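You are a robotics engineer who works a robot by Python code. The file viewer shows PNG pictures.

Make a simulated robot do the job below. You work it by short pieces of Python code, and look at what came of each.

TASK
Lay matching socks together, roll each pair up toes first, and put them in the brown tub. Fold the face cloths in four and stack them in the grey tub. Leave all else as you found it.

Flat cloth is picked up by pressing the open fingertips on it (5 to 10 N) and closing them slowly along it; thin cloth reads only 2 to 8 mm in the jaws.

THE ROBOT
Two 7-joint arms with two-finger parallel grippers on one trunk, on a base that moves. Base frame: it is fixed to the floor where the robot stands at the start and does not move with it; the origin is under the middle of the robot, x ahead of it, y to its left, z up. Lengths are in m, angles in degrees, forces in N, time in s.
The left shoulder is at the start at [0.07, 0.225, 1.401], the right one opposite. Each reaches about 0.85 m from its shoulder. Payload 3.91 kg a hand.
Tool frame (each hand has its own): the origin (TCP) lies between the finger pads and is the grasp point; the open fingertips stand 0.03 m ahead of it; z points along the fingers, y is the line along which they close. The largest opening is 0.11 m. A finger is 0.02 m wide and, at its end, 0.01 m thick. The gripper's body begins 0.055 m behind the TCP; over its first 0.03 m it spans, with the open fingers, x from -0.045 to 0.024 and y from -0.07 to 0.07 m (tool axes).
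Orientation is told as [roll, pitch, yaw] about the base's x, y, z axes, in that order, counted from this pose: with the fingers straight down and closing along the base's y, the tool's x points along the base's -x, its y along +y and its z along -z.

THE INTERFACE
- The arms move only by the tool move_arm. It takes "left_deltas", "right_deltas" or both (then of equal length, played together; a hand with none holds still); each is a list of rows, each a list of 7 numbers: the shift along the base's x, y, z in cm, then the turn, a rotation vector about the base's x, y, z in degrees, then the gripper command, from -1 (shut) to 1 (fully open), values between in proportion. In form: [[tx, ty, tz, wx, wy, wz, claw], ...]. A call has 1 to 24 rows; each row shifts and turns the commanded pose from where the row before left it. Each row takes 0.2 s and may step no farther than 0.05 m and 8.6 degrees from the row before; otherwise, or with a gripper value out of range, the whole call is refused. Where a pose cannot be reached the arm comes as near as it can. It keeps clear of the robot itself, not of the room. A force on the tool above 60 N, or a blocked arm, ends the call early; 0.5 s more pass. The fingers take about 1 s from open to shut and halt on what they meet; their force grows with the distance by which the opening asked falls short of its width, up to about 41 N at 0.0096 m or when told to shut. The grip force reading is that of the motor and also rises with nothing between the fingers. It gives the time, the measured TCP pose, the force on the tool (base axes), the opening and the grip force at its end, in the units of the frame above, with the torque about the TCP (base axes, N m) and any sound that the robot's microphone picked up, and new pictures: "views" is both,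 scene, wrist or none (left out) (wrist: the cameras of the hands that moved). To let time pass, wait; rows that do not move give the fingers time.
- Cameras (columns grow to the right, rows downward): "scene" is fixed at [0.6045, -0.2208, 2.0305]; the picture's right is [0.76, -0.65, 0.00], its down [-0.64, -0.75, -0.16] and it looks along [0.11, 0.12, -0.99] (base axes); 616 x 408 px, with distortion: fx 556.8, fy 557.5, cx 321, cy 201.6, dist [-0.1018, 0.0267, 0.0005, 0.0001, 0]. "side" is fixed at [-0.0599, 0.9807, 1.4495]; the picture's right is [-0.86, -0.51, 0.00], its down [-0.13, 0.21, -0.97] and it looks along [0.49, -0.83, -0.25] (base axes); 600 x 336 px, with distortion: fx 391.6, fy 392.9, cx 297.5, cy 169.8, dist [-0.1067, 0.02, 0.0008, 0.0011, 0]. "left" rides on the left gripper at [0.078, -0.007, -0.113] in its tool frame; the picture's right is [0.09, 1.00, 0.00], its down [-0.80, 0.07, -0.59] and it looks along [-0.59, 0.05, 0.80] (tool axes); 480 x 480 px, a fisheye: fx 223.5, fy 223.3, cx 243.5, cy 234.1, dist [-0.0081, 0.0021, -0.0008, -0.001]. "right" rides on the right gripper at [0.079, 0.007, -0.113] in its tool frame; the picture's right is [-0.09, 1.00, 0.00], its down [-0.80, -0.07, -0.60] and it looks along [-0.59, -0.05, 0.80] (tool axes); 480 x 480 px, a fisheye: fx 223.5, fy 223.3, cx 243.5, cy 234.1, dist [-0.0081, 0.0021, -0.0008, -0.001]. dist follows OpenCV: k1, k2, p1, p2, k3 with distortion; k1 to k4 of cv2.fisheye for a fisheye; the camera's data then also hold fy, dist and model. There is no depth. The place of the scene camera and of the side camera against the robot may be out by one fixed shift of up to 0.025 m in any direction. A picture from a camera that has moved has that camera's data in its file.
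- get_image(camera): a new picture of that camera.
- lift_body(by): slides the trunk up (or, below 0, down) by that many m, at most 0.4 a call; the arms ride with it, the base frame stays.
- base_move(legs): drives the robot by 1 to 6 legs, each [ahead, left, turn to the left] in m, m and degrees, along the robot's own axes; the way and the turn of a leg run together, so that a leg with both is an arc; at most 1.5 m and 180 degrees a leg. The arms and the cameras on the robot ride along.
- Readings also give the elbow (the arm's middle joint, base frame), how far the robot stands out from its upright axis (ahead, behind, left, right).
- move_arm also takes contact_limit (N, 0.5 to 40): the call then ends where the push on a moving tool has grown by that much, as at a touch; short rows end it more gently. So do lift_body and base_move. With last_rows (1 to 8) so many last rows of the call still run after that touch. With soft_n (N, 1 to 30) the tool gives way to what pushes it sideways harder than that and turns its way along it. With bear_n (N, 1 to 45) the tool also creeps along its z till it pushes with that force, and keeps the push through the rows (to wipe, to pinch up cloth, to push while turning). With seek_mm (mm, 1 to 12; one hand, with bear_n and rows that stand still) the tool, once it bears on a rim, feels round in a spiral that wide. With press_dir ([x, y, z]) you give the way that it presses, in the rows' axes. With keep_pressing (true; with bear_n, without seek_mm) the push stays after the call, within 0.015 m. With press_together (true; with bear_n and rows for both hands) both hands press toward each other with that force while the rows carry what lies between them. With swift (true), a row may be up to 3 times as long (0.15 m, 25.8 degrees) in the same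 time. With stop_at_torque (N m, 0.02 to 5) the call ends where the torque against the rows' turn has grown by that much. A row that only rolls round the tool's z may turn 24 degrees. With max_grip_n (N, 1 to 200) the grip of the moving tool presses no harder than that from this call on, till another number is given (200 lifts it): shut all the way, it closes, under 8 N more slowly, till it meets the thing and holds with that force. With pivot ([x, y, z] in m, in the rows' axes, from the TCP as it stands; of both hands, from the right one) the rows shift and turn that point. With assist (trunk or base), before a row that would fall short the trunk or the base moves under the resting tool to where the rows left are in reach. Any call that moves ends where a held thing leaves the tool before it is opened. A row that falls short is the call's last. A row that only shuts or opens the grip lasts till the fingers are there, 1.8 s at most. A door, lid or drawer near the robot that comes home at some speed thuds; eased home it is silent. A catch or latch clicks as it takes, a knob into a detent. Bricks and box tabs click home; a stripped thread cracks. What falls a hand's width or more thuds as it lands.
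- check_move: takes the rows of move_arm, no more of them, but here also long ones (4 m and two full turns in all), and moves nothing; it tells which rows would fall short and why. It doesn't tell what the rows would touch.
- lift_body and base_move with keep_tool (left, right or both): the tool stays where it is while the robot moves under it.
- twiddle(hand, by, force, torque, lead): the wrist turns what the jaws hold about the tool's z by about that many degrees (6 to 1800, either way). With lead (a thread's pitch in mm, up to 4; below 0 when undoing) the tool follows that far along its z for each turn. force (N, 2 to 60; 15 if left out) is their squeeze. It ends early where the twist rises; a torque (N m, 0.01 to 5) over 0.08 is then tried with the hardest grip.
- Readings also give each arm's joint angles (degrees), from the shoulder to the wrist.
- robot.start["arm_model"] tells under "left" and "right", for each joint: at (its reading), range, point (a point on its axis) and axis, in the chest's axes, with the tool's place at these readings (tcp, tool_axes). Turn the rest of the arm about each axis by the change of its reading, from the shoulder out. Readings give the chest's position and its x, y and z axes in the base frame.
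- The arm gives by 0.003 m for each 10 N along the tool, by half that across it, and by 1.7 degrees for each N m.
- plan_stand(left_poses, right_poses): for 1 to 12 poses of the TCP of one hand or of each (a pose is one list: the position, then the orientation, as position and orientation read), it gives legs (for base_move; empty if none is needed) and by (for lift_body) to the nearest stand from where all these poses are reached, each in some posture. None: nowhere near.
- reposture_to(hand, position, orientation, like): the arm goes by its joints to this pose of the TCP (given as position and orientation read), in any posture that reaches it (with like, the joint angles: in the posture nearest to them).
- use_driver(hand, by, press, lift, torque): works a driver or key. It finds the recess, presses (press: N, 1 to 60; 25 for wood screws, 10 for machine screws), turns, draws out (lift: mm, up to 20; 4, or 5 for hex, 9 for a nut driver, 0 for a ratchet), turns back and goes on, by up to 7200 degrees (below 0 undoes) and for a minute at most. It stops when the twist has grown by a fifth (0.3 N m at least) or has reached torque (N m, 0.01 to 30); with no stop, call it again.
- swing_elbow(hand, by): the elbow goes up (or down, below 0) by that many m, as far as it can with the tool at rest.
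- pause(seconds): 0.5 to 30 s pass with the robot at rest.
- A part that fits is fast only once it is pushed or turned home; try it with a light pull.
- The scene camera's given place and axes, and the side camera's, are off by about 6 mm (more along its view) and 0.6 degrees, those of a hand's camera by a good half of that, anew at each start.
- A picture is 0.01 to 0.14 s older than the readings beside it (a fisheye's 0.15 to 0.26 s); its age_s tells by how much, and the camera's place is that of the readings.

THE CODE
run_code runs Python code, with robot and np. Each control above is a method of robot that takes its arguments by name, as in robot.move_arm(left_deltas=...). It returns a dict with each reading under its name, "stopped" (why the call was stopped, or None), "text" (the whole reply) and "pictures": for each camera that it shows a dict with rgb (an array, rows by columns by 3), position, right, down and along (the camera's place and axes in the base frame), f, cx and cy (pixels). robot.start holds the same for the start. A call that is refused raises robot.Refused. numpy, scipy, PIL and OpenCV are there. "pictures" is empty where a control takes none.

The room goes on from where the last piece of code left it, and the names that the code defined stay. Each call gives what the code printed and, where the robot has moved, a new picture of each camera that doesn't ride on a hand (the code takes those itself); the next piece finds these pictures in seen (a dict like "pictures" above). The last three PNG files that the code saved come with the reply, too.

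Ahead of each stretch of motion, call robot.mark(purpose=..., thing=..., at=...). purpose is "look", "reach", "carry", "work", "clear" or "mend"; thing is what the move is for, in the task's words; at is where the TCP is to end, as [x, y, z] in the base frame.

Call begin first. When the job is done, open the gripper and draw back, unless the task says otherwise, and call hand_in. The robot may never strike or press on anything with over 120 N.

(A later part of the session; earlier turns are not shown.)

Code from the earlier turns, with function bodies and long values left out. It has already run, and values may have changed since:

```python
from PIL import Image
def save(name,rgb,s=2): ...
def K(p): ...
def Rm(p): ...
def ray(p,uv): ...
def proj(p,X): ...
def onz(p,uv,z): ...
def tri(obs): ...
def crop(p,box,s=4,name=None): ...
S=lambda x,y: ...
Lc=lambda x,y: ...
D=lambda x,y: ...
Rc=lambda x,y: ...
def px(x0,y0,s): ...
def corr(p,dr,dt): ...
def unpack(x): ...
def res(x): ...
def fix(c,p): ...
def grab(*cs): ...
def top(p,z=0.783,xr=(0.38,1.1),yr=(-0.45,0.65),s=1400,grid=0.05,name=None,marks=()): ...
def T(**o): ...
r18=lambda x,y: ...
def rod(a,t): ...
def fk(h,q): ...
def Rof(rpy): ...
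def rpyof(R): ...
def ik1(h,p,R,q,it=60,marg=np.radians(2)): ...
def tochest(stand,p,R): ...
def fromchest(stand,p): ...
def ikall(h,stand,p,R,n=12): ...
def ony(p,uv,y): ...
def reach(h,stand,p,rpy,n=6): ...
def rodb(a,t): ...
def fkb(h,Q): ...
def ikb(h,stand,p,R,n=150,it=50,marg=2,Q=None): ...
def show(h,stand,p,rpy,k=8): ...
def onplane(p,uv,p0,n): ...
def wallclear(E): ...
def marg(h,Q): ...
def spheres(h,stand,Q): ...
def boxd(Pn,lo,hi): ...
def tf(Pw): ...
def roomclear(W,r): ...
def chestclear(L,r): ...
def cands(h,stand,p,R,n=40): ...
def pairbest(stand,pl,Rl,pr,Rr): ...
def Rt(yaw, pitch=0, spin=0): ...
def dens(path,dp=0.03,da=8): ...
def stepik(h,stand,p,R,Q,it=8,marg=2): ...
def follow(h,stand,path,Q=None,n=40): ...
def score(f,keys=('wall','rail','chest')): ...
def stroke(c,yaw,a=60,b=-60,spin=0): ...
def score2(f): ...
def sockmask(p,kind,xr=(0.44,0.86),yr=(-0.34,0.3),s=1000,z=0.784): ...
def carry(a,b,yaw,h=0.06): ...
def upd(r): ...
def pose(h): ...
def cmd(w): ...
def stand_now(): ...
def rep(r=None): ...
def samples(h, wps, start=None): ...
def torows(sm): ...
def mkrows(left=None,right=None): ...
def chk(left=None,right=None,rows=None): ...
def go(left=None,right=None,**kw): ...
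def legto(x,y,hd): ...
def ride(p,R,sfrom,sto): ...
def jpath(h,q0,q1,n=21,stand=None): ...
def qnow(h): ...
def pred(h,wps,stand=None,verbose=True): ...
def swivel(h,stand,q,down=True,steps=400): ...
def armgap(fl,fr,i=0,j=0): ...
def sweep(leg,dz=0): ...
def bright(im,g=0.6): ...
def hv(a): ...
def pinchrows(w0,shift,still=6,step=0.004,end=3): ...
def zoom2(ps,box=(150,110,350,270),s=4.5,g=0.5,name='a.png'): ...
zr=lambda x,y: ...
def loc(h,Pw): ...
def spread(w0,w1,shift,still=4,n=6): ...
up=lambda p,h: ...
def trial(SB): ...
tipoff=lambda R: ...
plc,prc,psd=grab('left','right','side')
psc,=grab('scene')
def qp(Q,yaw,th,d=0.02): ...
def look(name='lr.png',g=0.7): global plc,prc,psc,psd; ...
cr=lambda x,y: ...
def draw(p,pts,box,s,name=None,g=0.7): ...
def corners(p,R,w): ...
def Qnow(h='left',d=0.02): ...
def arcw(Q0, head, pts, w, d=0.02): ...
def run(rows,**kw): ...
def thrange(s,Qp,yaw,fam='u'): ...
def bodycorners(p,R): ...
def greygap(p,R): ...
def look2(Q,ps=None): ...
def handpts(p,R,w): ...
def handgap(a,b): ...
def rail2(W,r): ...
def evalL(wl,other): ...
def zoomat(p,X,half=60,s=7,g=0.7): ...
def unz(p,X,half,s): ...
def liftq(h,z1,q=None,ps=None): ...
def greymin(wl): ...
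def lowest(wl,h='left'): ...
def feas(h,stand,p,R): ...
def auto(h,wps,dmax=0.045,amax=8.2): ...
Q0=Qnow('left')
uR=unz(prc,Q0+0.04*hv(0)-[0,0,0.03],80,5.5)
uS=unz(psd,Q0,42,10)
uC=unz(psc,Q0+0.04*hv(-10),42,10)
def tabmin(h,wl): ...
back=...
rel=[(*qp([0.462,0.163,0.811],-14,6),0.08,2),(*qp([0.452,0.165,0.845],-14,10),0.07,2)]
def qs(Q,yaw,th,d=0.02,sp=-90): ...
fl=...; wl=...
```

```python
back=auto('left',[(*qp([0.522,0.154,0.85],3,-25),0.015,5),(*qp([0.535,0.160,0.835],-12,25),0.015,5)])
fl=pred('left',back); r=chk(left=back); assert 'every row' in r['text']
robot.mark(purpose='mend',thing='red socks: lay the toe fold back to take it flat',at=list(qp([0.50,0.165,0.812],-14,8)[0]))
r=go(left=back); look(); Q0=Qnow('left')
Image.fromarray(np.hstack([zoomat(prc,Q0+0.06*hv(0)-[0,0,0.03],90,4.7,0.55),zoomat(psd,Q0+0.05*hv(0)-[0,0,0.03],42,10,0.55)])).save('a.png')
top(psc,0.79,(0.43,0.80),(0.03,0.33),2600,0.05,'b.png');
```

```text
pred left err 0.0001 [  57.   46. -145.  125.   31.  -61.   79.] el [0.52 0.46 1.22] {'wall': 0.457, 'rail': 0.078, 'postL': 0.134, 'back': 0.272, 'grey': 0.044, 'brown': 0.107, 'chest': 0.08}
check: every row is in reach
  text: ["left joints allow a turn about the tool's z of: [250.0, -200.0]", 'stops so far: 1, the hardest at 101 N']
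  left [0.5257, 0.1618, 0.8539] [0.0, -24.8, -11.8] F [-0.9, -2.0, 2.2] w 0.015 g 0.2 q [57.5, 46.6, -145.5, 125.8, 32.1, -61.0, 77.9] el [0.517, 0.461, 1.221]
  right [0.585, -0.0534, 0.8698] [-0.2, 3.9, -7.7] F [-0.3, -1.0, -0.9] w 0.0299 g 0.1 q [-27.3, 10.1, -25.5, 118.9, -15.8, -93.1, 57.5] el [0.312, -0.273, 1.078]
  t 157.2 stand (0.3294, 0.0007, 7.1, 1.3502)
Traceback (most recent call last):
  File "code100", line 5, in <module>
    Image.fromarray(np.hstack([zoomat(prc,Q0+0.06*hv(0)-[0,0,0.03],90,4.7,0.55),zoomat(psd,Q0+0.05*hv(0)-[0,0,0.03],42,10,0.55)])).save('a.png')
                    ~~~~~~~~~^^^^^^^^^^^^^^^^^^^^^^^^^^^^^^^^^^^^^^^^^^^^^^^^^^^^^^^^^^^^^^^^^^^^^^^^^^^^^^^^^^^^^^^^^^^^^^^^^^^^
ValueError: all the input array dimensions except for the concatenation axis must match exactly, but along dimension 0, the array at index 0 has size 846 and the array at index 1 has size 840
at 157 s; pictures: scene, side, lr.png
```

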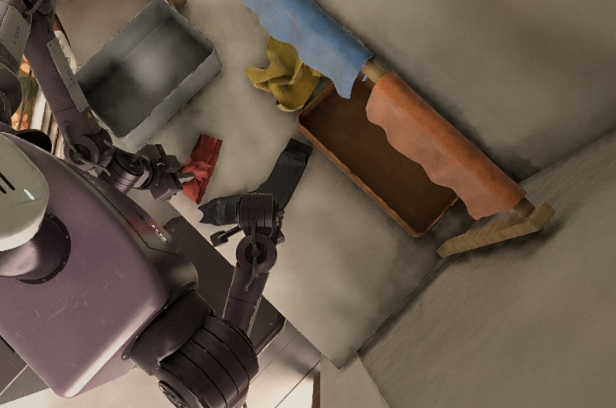

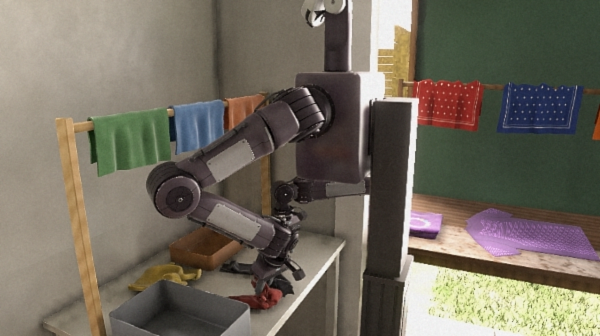

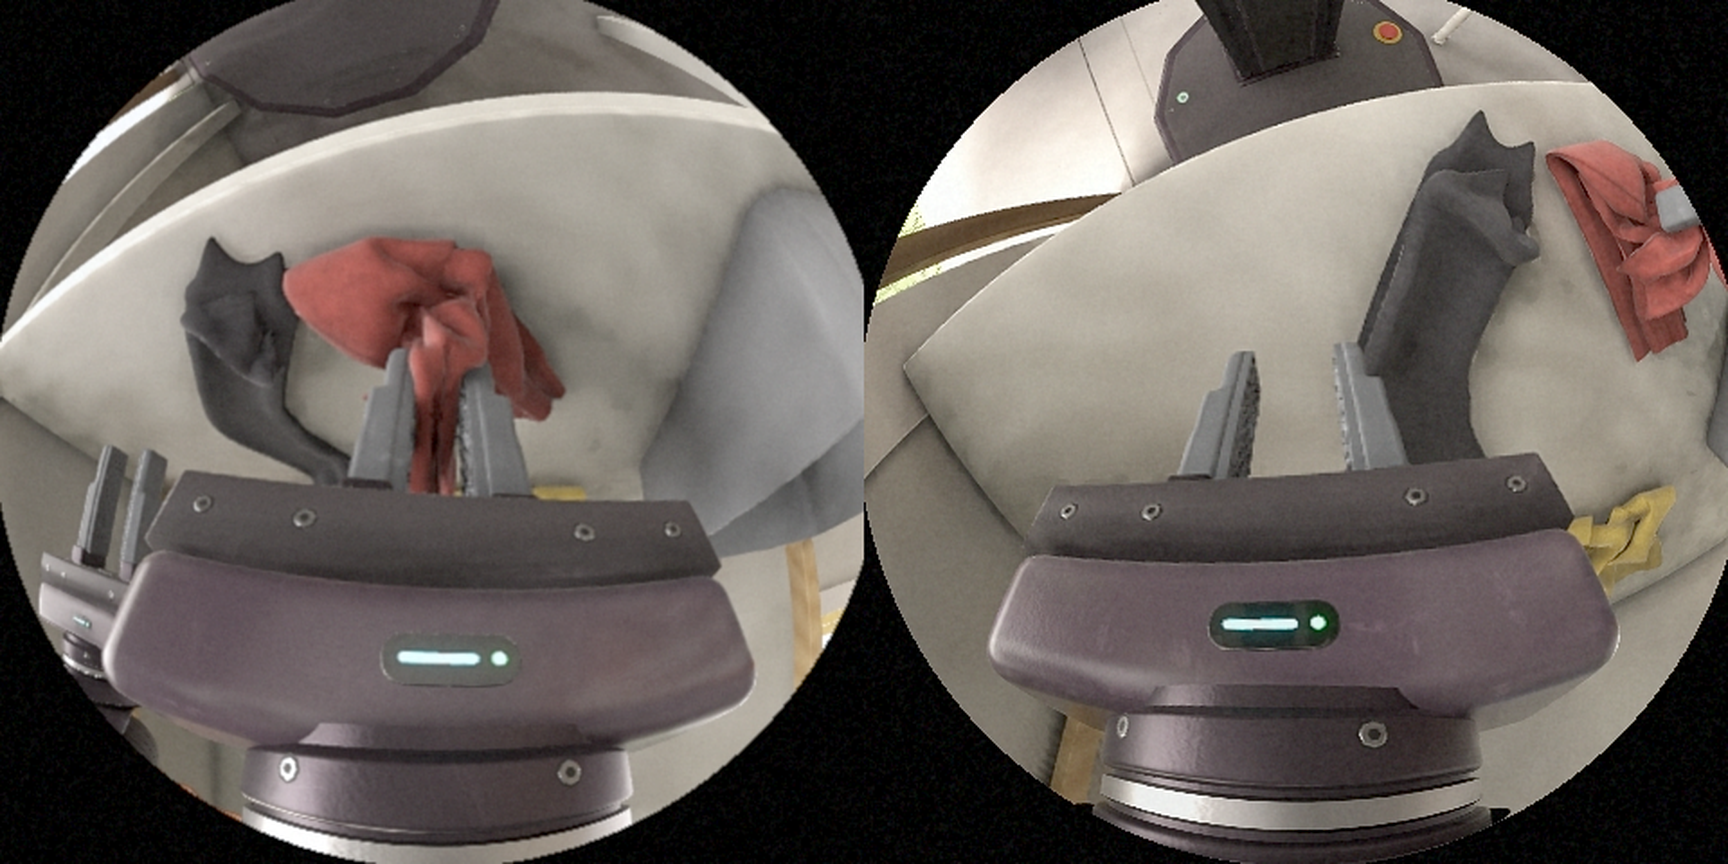

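```python
def duo(a,b,name):
    h=min(a.shape[0],b.shape[0]); Image.fromarray(np.hstack([a[:h],b[:h]])).save(name)
duo(zoomat(prc,Q0+0.02*hv(0)-[0,0,0.03],80,5.5,0.55),zoomat(plc,Q0-[0,0,0.02],90,4.9,0.55),'a.png')
duo(zoomat(psd,Q0-[0,0,0.02],35,12,0.55),zoomat(psc,Q0+[0.02,0,-0.03],42,10,0.55),'b.png')
```

```text
at 157 s; pictures: a.png, b.png
```

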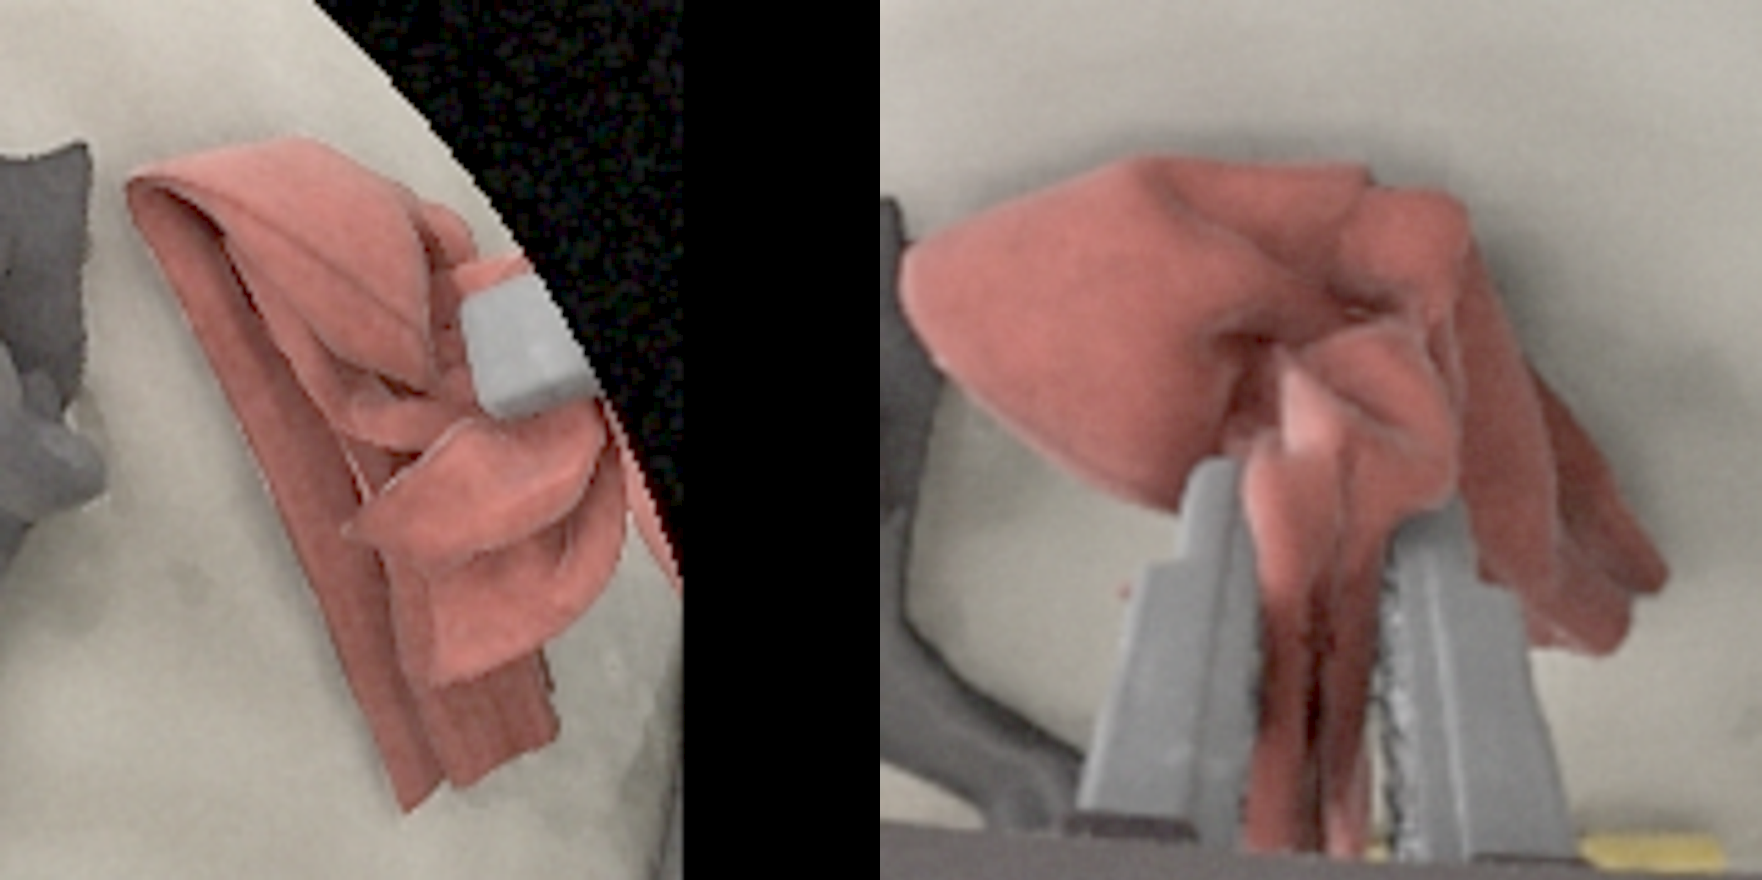

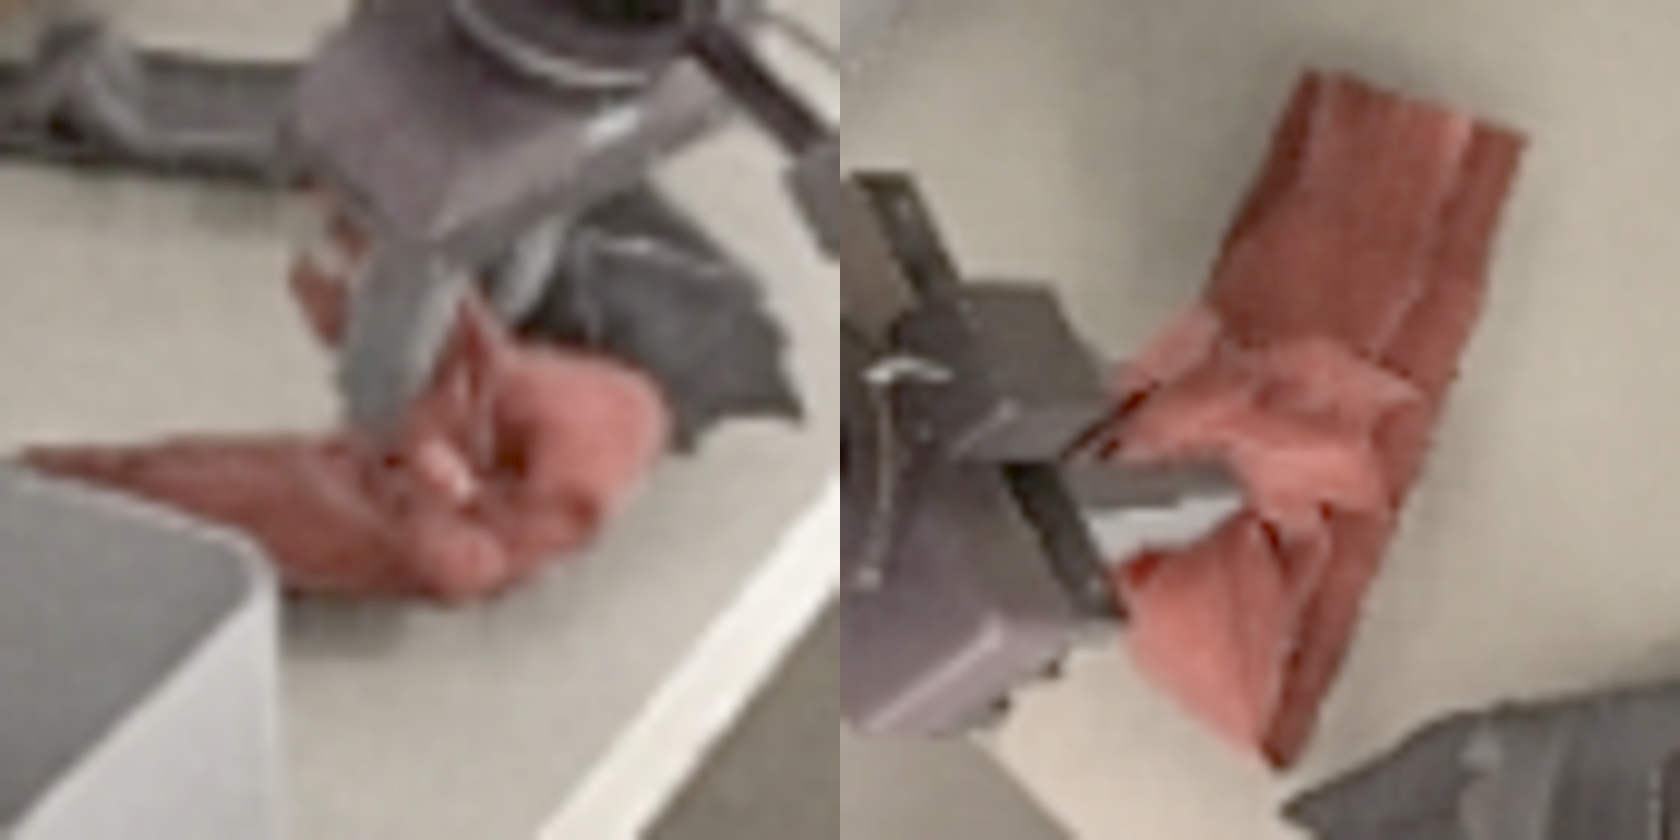

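```python
w=0.008
lift=auto('left',[(*qp([0.545,0.163,0.86],-10,25),w,2),(*qp([0.60,0.165,0.94],-8,28),w,3),(*qp([0.68,0.165,1.03],-7,30),w,4),(*qp([0.715,0.162,1.04],-7,30),w,2)])
lay=[(*qp([0.67,0.157,0.99],-7,30),w,3),(*qp([0.60,0.152,0.905],-7,25),w,4),(*qp([0.555,0.146,0.84],-7,15),w,3),(*qp([0.535,0.142,0.812],-7,0),w,3)]
fl=pred('left',lift+lay); print(greymin(lift+lay),min(rail2(W_,fl['r']) for W_ in fl['W']).round(3)); r=chk(left=lift+lay); print(np.degrees(fl['Q'][::4,0]).round())
```

```text
pred left err 0.0000 [  44.   40. -100.  114.  -64.  -47.  141.] el [0.51 0.43 1.17] {'wall': 0.445, 'rail': 0.074, 'postL': 0.156, 'back': 0.333, 'grey': 0.063, 'brown': 0.204, 'chest': 0.033}
0.06 0.086
check: every row is in reach
[[  57.   47. -145.  126.   30.  -61.   79.]
 [  60.   56. -136.  134.   17.  -64.   83.]
 [  51.   64. -106.  140.  -21.  -66.  104.]
 [  68.   50.  -86.  140.  -82.  -47.  159.]
 [  65.   50.  -88.  136.  -76.  -51.  153.]
 [  56.   54. -103.  135.  -45.  -63.  130.]
 [  49.   48. -111.  124.  -38.  -61.  126.]]
at 157 s; pictures: scene, side
```

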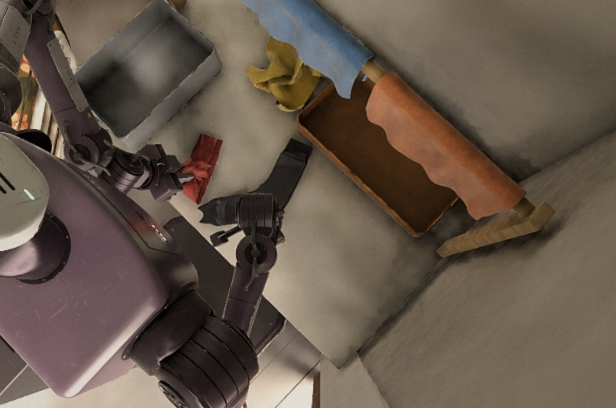

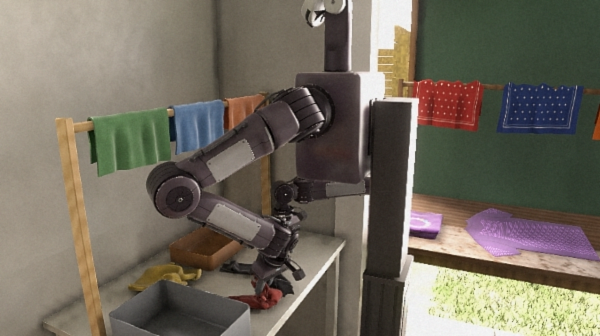

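```python
robot.mark(purpose='mend',thing='red socks: lift and lay out straight',at=list(lay[-1][0]))
r=go(left=lift); look(); Q0=Qnow('left')
duo(zoomat(psd,Q0-[0,0,0.11],60,7,0.55),zoomat(plc,Q0-[0,0,0.04],120,3.5,0.55),'a.png')
```

```text
text: ["left joints allow a turn about the tool's z of: [340.0, -20.0]", 'stops so far: 1, the hardest at 101 N']
  left [0.7059, 0.1634, 1.0567] [0.2, -30.2, -7.4] F [0.6, -0.1, 2.6] w 0.0099 g 8.5 q [74.3, 49.1, -87.5, 135.2, -78.7, -42.3, 156.0] el [0.549, 0.469, 1.295]
  right [0.5849, -0.0536, 0.8698] [-0.2, 3.9, -7.7] F [0.0, -1.3, -0.7] w 0.0299 g 0.1 q [-27.4, 10.3, -25.6, 118.9, -15.8, -92.9, 57.7] el [0.312, -0.274, 1.079]
  t 160.2 stand (0.3295, 0.0007, 7.1, 1.3508)
at 162 s; pictures: scene, side, lr.png, a.png
```

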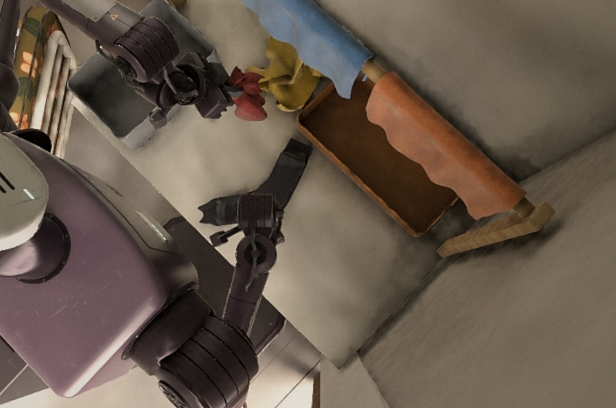

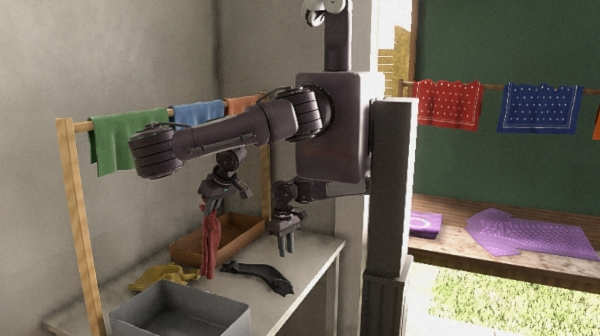

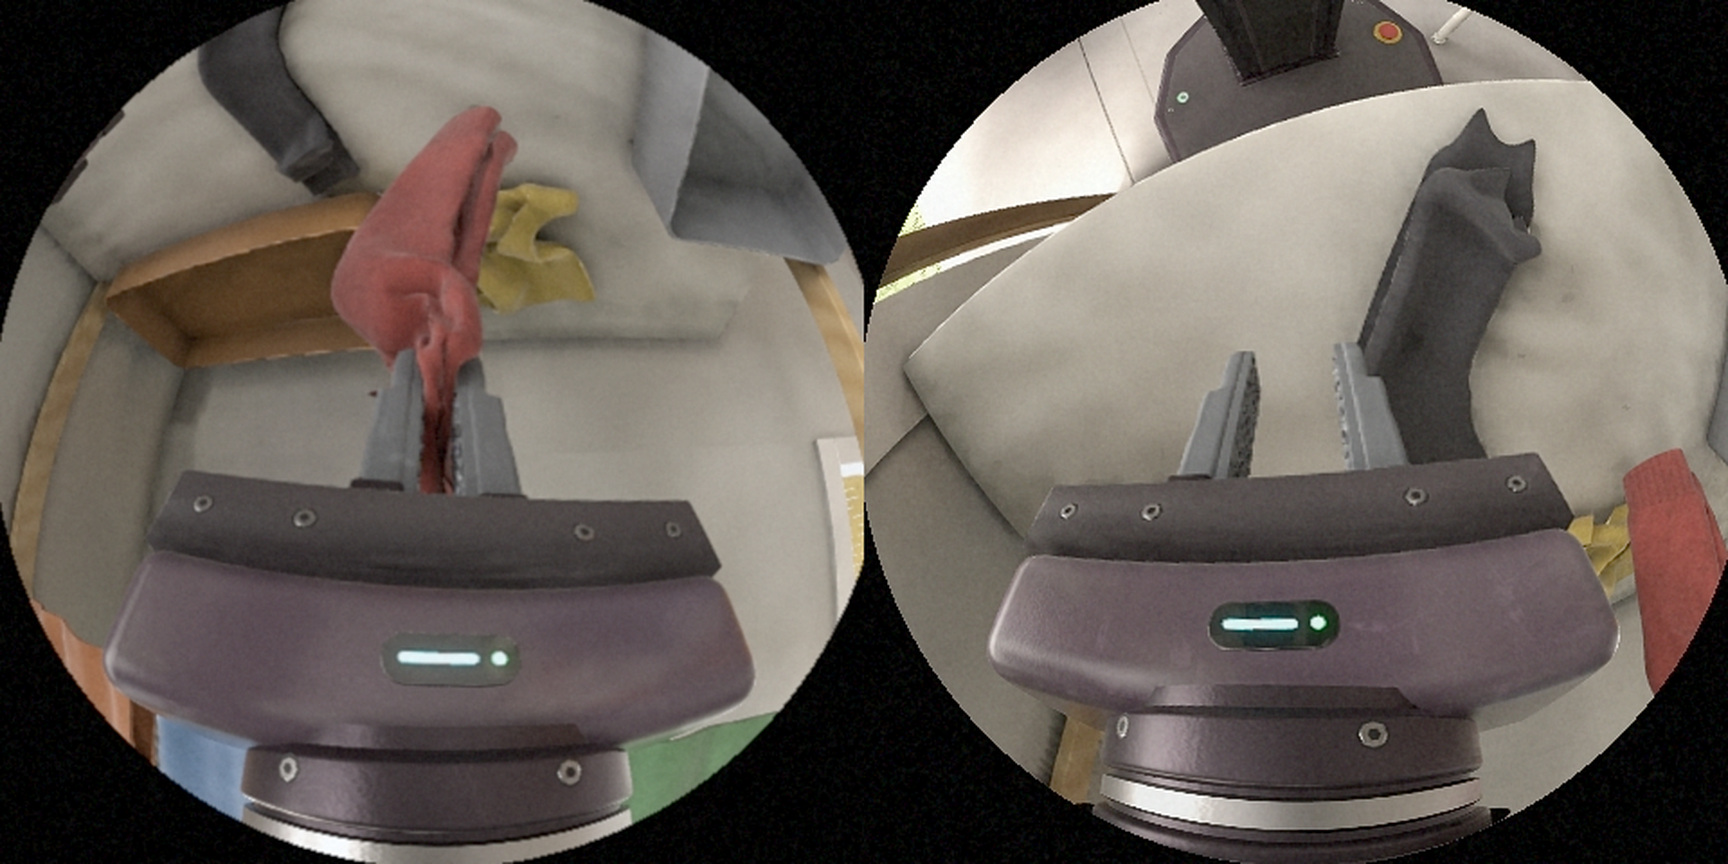

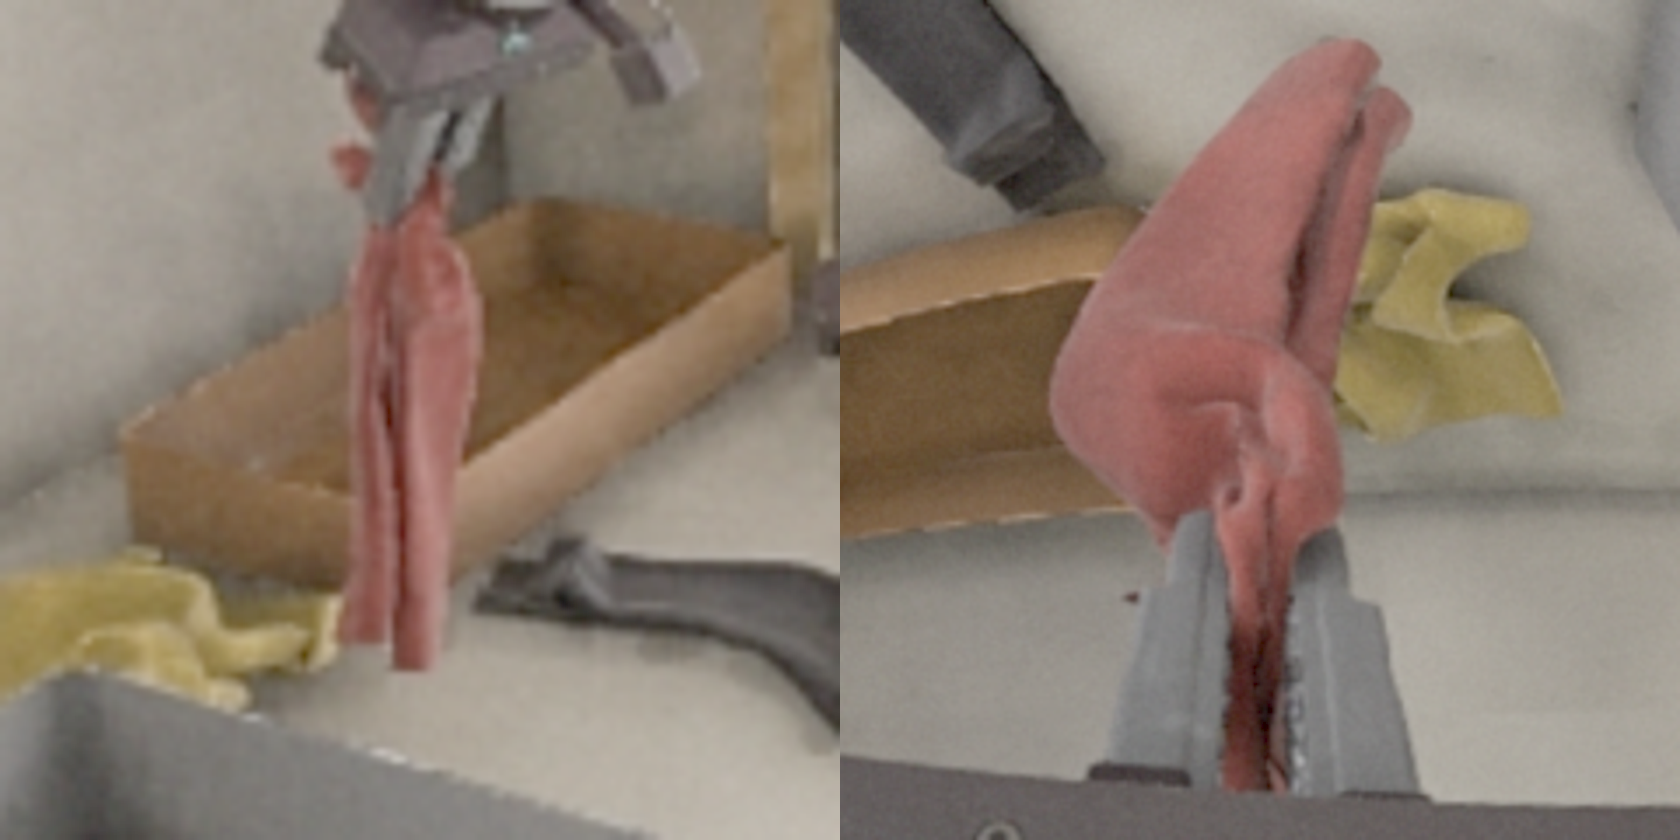

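```python
uS=unz(psd,Q0-[0,0,0.11],60,7); uL=unz(plc,Q0-[0,0,0.04],120,3.5); uR=px(-480,0,1.8)
print('low cuff L',tri([(prc,uR(1680,450)),(psd,uS(405,668)),(plc,uL(1375-840,60))]))
print('low cuff R',tri([(prc,uR(1624,478)),(plc,uL(1325-840,42))]))
print('top cuff',tri([(psd,uS(350,640)),(plc,uL(1408-840,110))]))
duo(zoomat(psc,Q0-[0,0,0.03],42,10,0.55),np.asarray(bright(np.asarray(crop(prc,(380,220,480,400),4.7)),0.55)),'b.png')
```

```text
low cuff L (array([0.6976, 0.2   , 0.8346]), [array([-1.5,  2. ]), array([ 0.6, -0.2]), array([ 2.9, -1. ])])
low cuff R (array([0.7129, 0.1716, 0.8137]), [array([ 4.4, -9.2]), array([-5.8,  7.7])])
top cuff (array([0.7185, 0.2097, 0.8445]), [array([0.9, 0.4]), array([1., 2.])])
at 162 s; pictures: b.png
```

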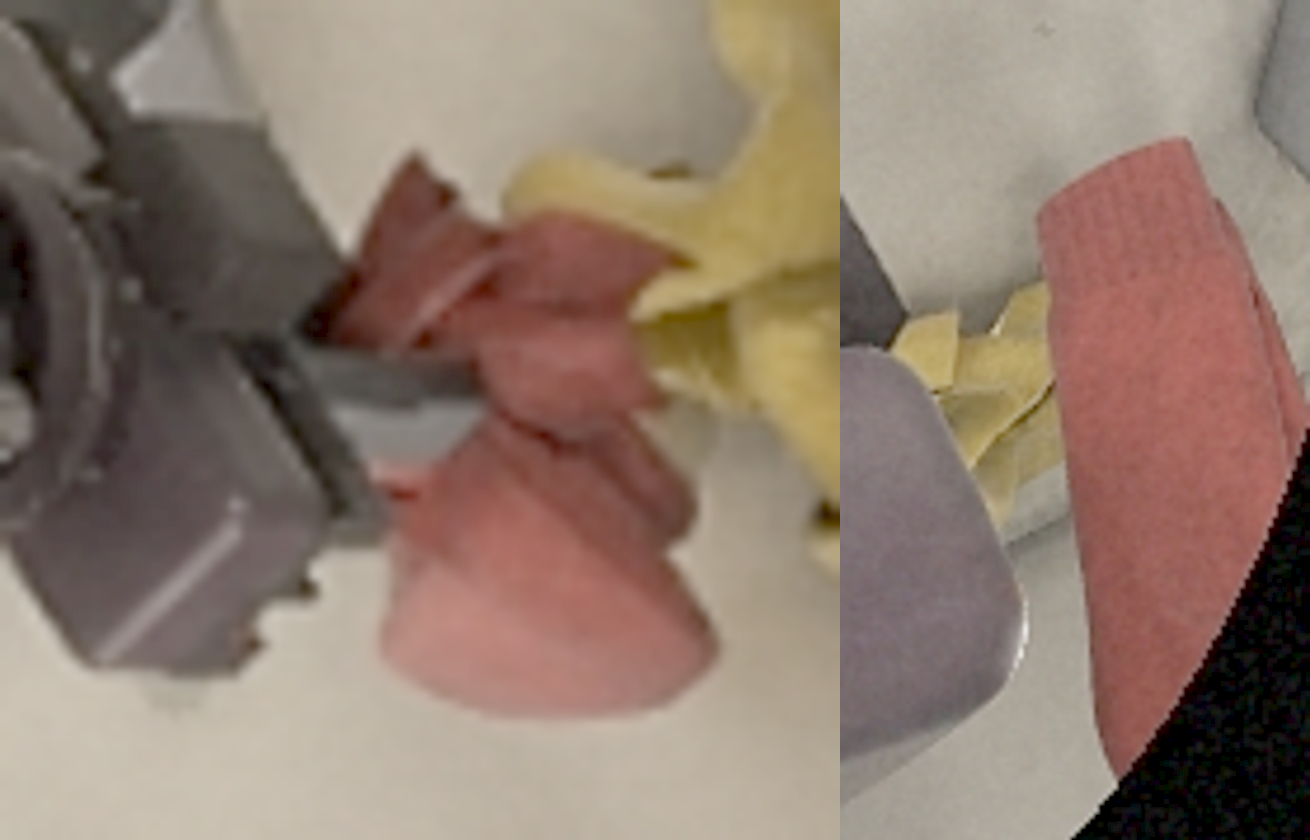

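```python
w=0.008
lay=auto('left',[(*qp([0.752,0.165,1.028],-7,30),w,2),(*qp([0.745,0.163,1.008],-7,30),w,2),(*qp([0.675,0.158,0.985],-7,30),w,3),(*qp([0.603,0.151,0.93],-7,30),w,3),(*qp([0.555,0.145,0.865],-7,26),w,3),(*qp([0.527,0.141,0.812],-7,18),w,3)])
fl=pred('left',lay); print(greymin(lay),min(rail2(W_,fl['r']) for W_ in fl['W']).round(3)); r=chk(left=lay); assert 'every row' in r['text']
r=go(left=lay); look(); Q0=Qnow('left')
duo(zoomat(prc,Q0+0.06*hv(0)-[0,0,0.01],100,4.2,0.55),zoomat(psd,Q0+[0.04,0,0],42,10,0.55),'a.png')
top(psc,0.79,(0.43,0.80),(0.03,0.33),2600,0.05,'b.png');
```

```text
pred left err 0.0006 [  53.   43. -130.  121.   -8.  -64.  112.] el [0.52 0.45 1.2 ] {'wall': 0.452, 'rail': 0.053, 'postL': 0.138, 'back': 0.296, 'grey': 0.076, 'brown': 0.195, 'chest': 0.035}
0.08 0.066
check: every row is in reach
  text: ["left joints allow a turn about the tool's z of: [320.0, -200.0]", 'stops so far: 1, the hardest at 101 N']
  left [0.52, 0.1415, 0.831] [-0.3, -18.1, -6.5] F [-1.0, -1.9, 1.8] w 0.0099 g 8.0 q [54.4, 42.5, -131.9, 121.6, -6.0, -64.0, 112.5] el [0.528, 0.444, 1.206]
  right [0.5846, -0.0535, 0.87] [-0.2, 3.8, -7.7] F [0.2, -0.5, 0.2] w 0.0299 g 0.0 q [-27.3, 10.2, -25.5, 118.8, -15.8, -92.9, 57.7] el [0.312, -0.273, 1.08]
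  t 166.9 stand (0.3295, 0.0007, 7.1, 1.3514)
at 167 s; pictures: scene, side, lr.png, a.png, b.png
```

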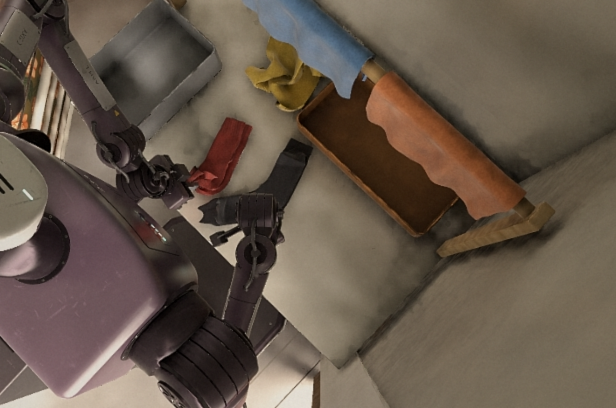

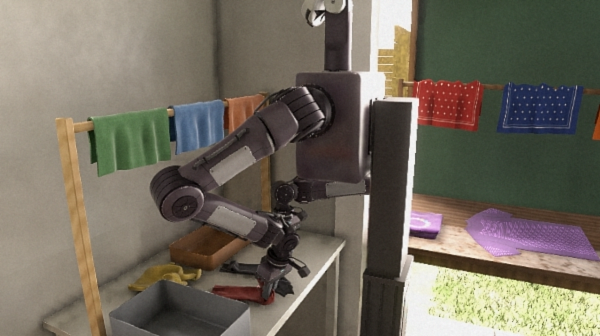

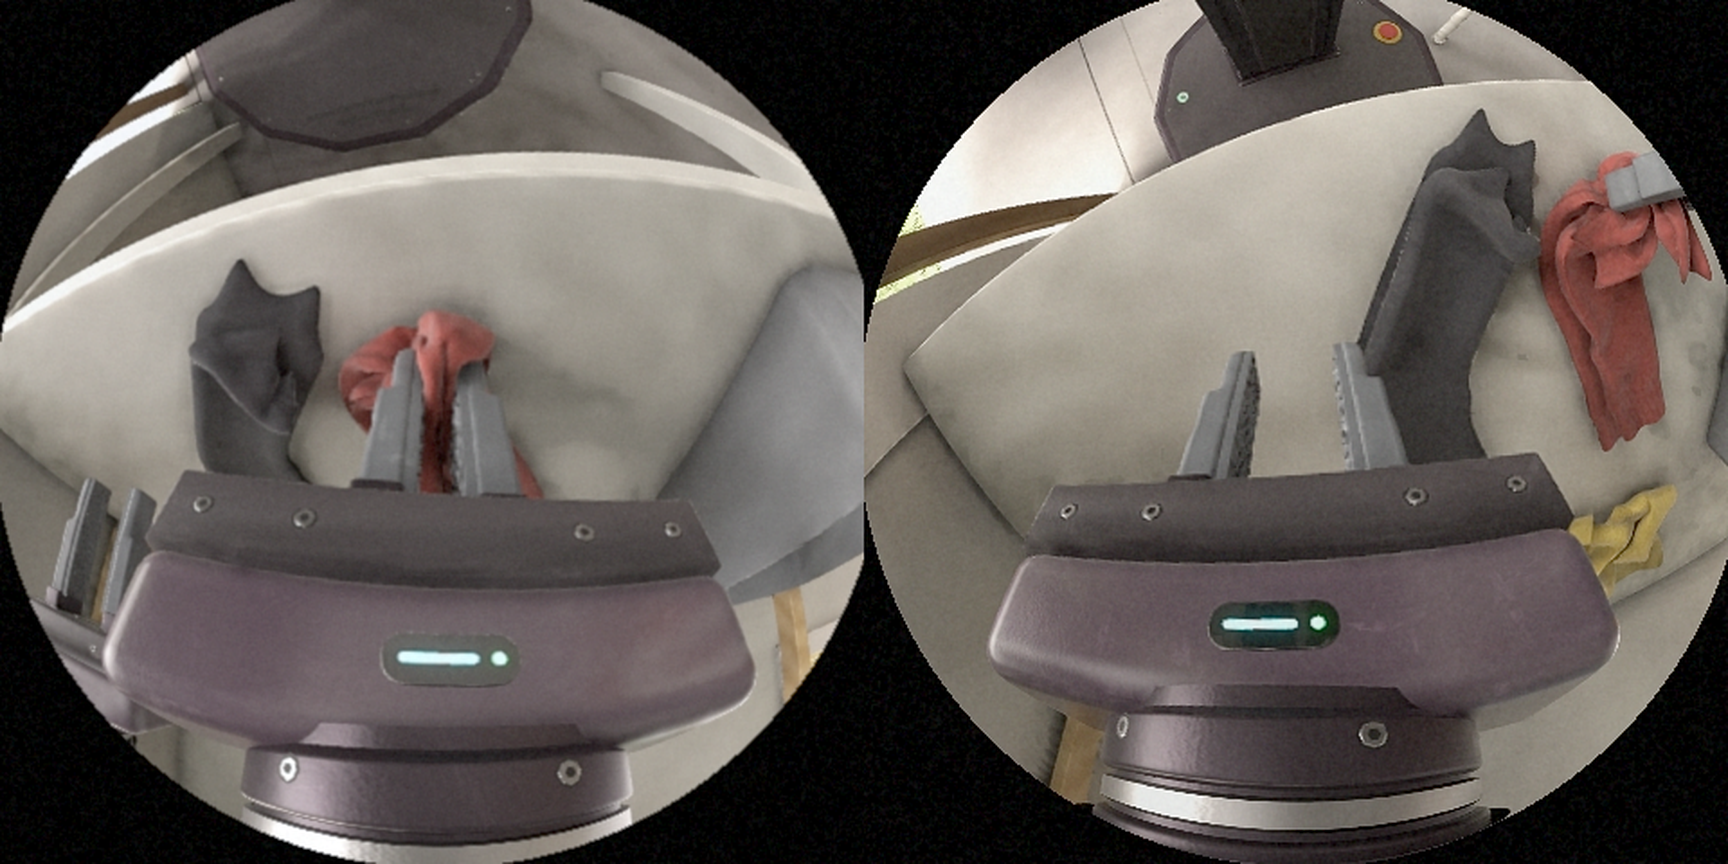

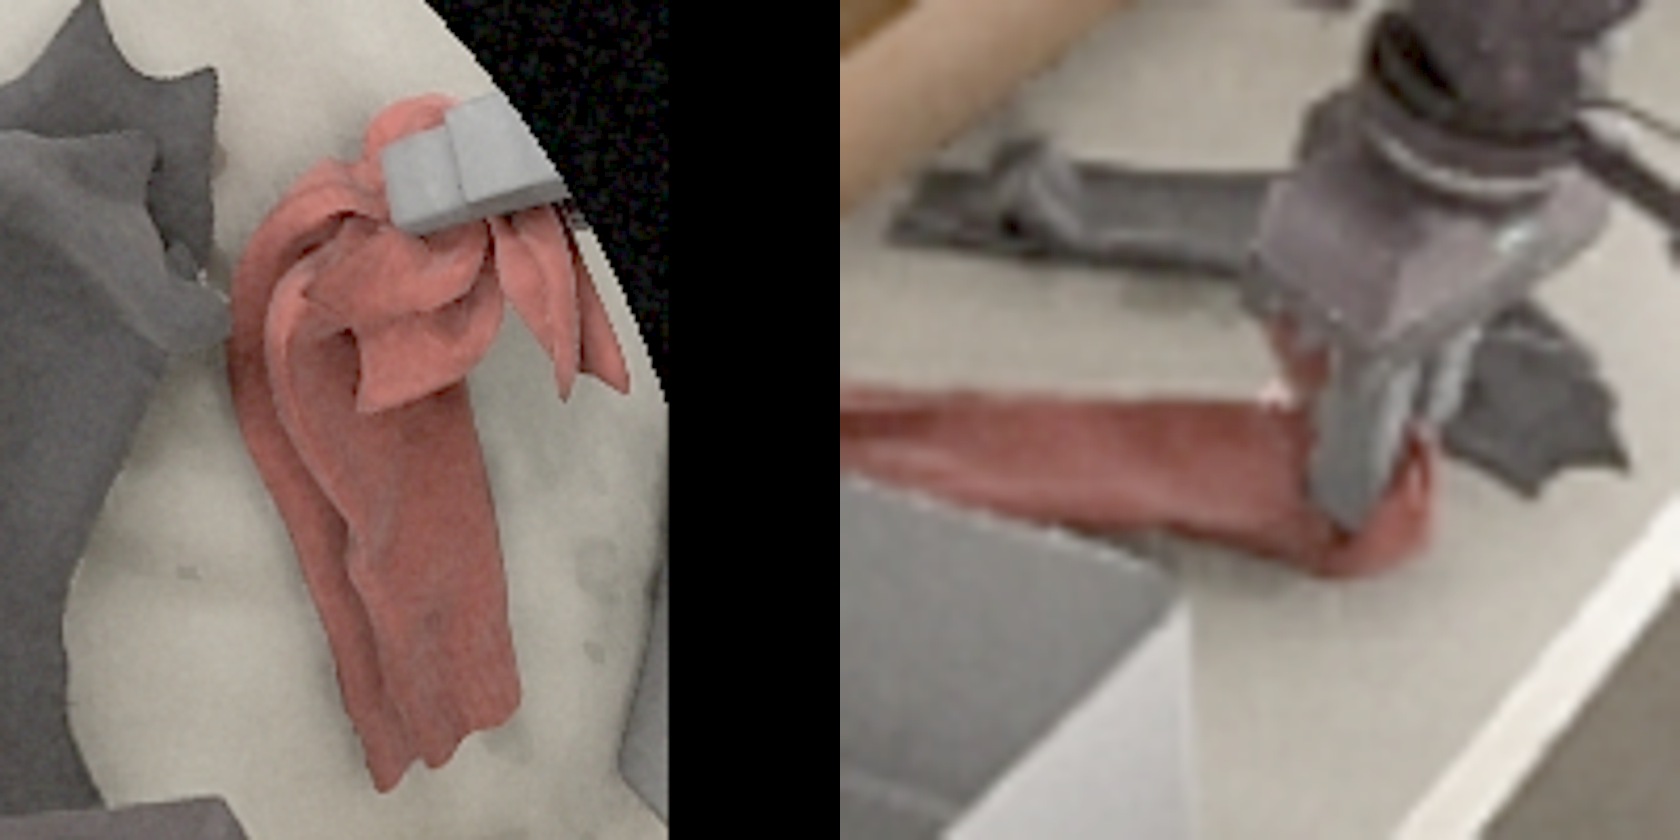

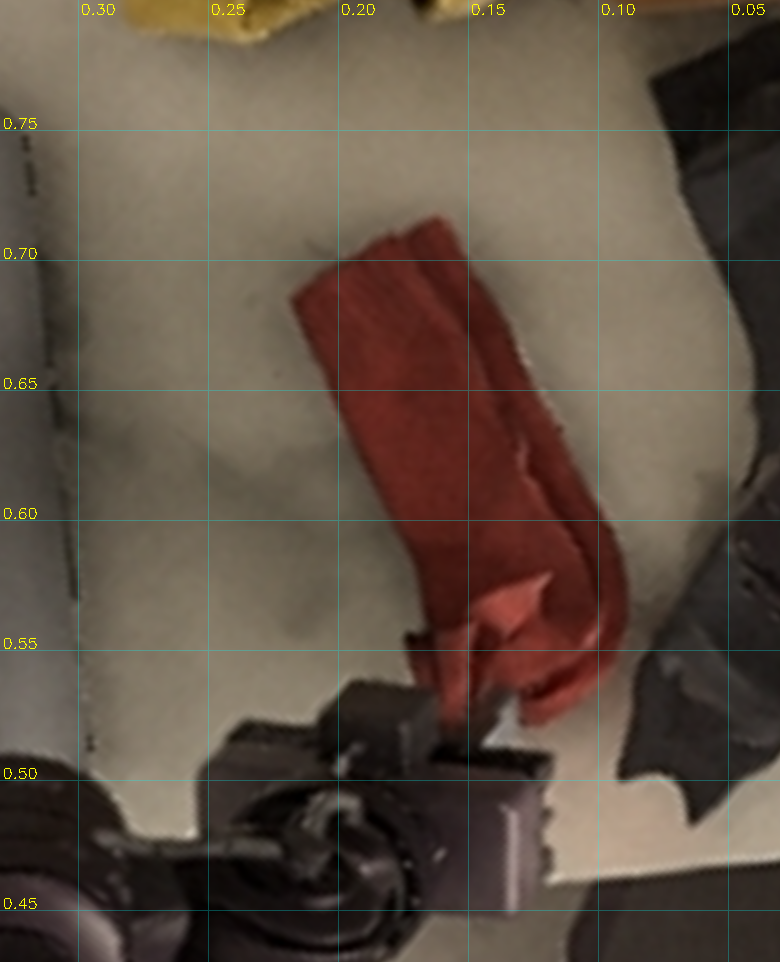

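```python
wl=auto('left',[(*qp([0.527,0.141,0.807],-7,-3),0.012,3),(*qp([0.528,0.141,0.806],-7,-5),0.075,5),(*qp([0.518,0.143,0.845],-7,2),0.075,3),(*qs([0.495,0.148,0.86],-12,15,sp=-45),0.06,5),(*qs([0.480,0.152,0.845],-14,32),0.045,5)])
fl=pred('left',wl); print(greymin(wl),len(samples('left',wl)),min(handgap((*pose('right'),0.03),s) for s in samples('left',wl))); r=chk(left=wl); assert 'every row' in r['text']
print([round(float(boxd(tf(handpts(*s)),[0.497,0.243,0],[0.795,0.445,0.882]).min()),3) for s in samples('left',wl)])
```

```text
pred left err 0.0356 [  54.   12. -145.  122.  -82.  -94.  117.] el [0.59 0.32 1.17] {'wall': 0.443, 'rail': 0.073, 'postL': 0.14, 'back': 0.348, 'grey': 0.076, 'brown': 0.215, 'chest': 0.024}
0.075 26 0.04622776020306414
check: every row is in reach
[0.08, 0.083, 0.085, 0.087, 0.087, 0.087, 0.087, 0.088, 0.088, 0.087, 0.088, 0.091, 0.09, 0.091, 0.092, 0.095, 0.098, 0.103, 0.099, 0.094, 0.091, 0.088, 0.087, 0.086, 0.08, 0.075]
at 167 s; pictures: scene, side
```

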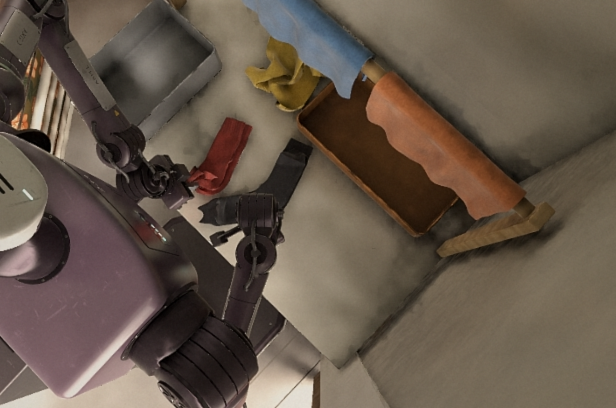

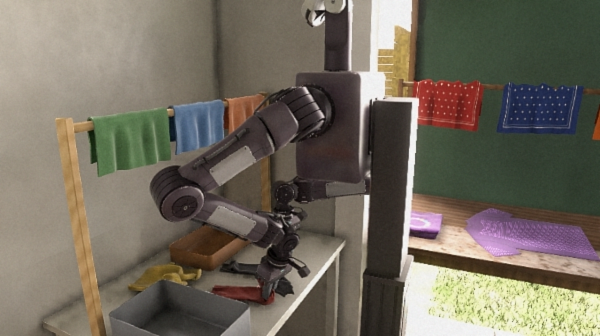

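```python
wl=wl[:3]
robot.mark(purpose='clear',thing='red socks: let go of the toe fold',at=list(wl[-1][0]))
r=go(left=wl); look(); Q0=np.array([0.53,0.14,0.795])
duo(zoomat(prc,Q0+0.03*hv(0),80,5.5,0.55),zoomat(plc,Q0,80,5.5,0.55),'a.png')
duo(zoomat(psd,Q0,35,12,0.55),zoomat(psc,Q0+[0.02,0,0],42,10,0.55),'b.png')
```

```text
text: ["left joints allow a turn about the tool's z of: [340.0, -30.0]", 'stops so far: 1, the hardest at 101 N']
  left [0.5178, 0.1433, 0.8657] [0.2, -1.7, -7.3] F [-0.4, -1.0, 0.9] w 0.0748 g 0.0 q [39.4, 42.9, -93.5, 121.9, -72.3, -52.8, 147.2] el [0.495, 0.438, 1.17]
  right [0.5846, -0.0537, 0.8698] [-0.2, 3.9, -7.7] F [-0.2, -0.3, 0.1] w 0.0299 g 0.0 q [-27.3, 10.2, -25.5, 118.9, -15.8, -93.0, 57.6] el [0.312, -0.273, 1.079]
  t 169.7 stand (0.3295, 0.0007, 7.1, 1.3507)
at 170 s; pictures: scene, side, lr.png, a.png, b.png
```

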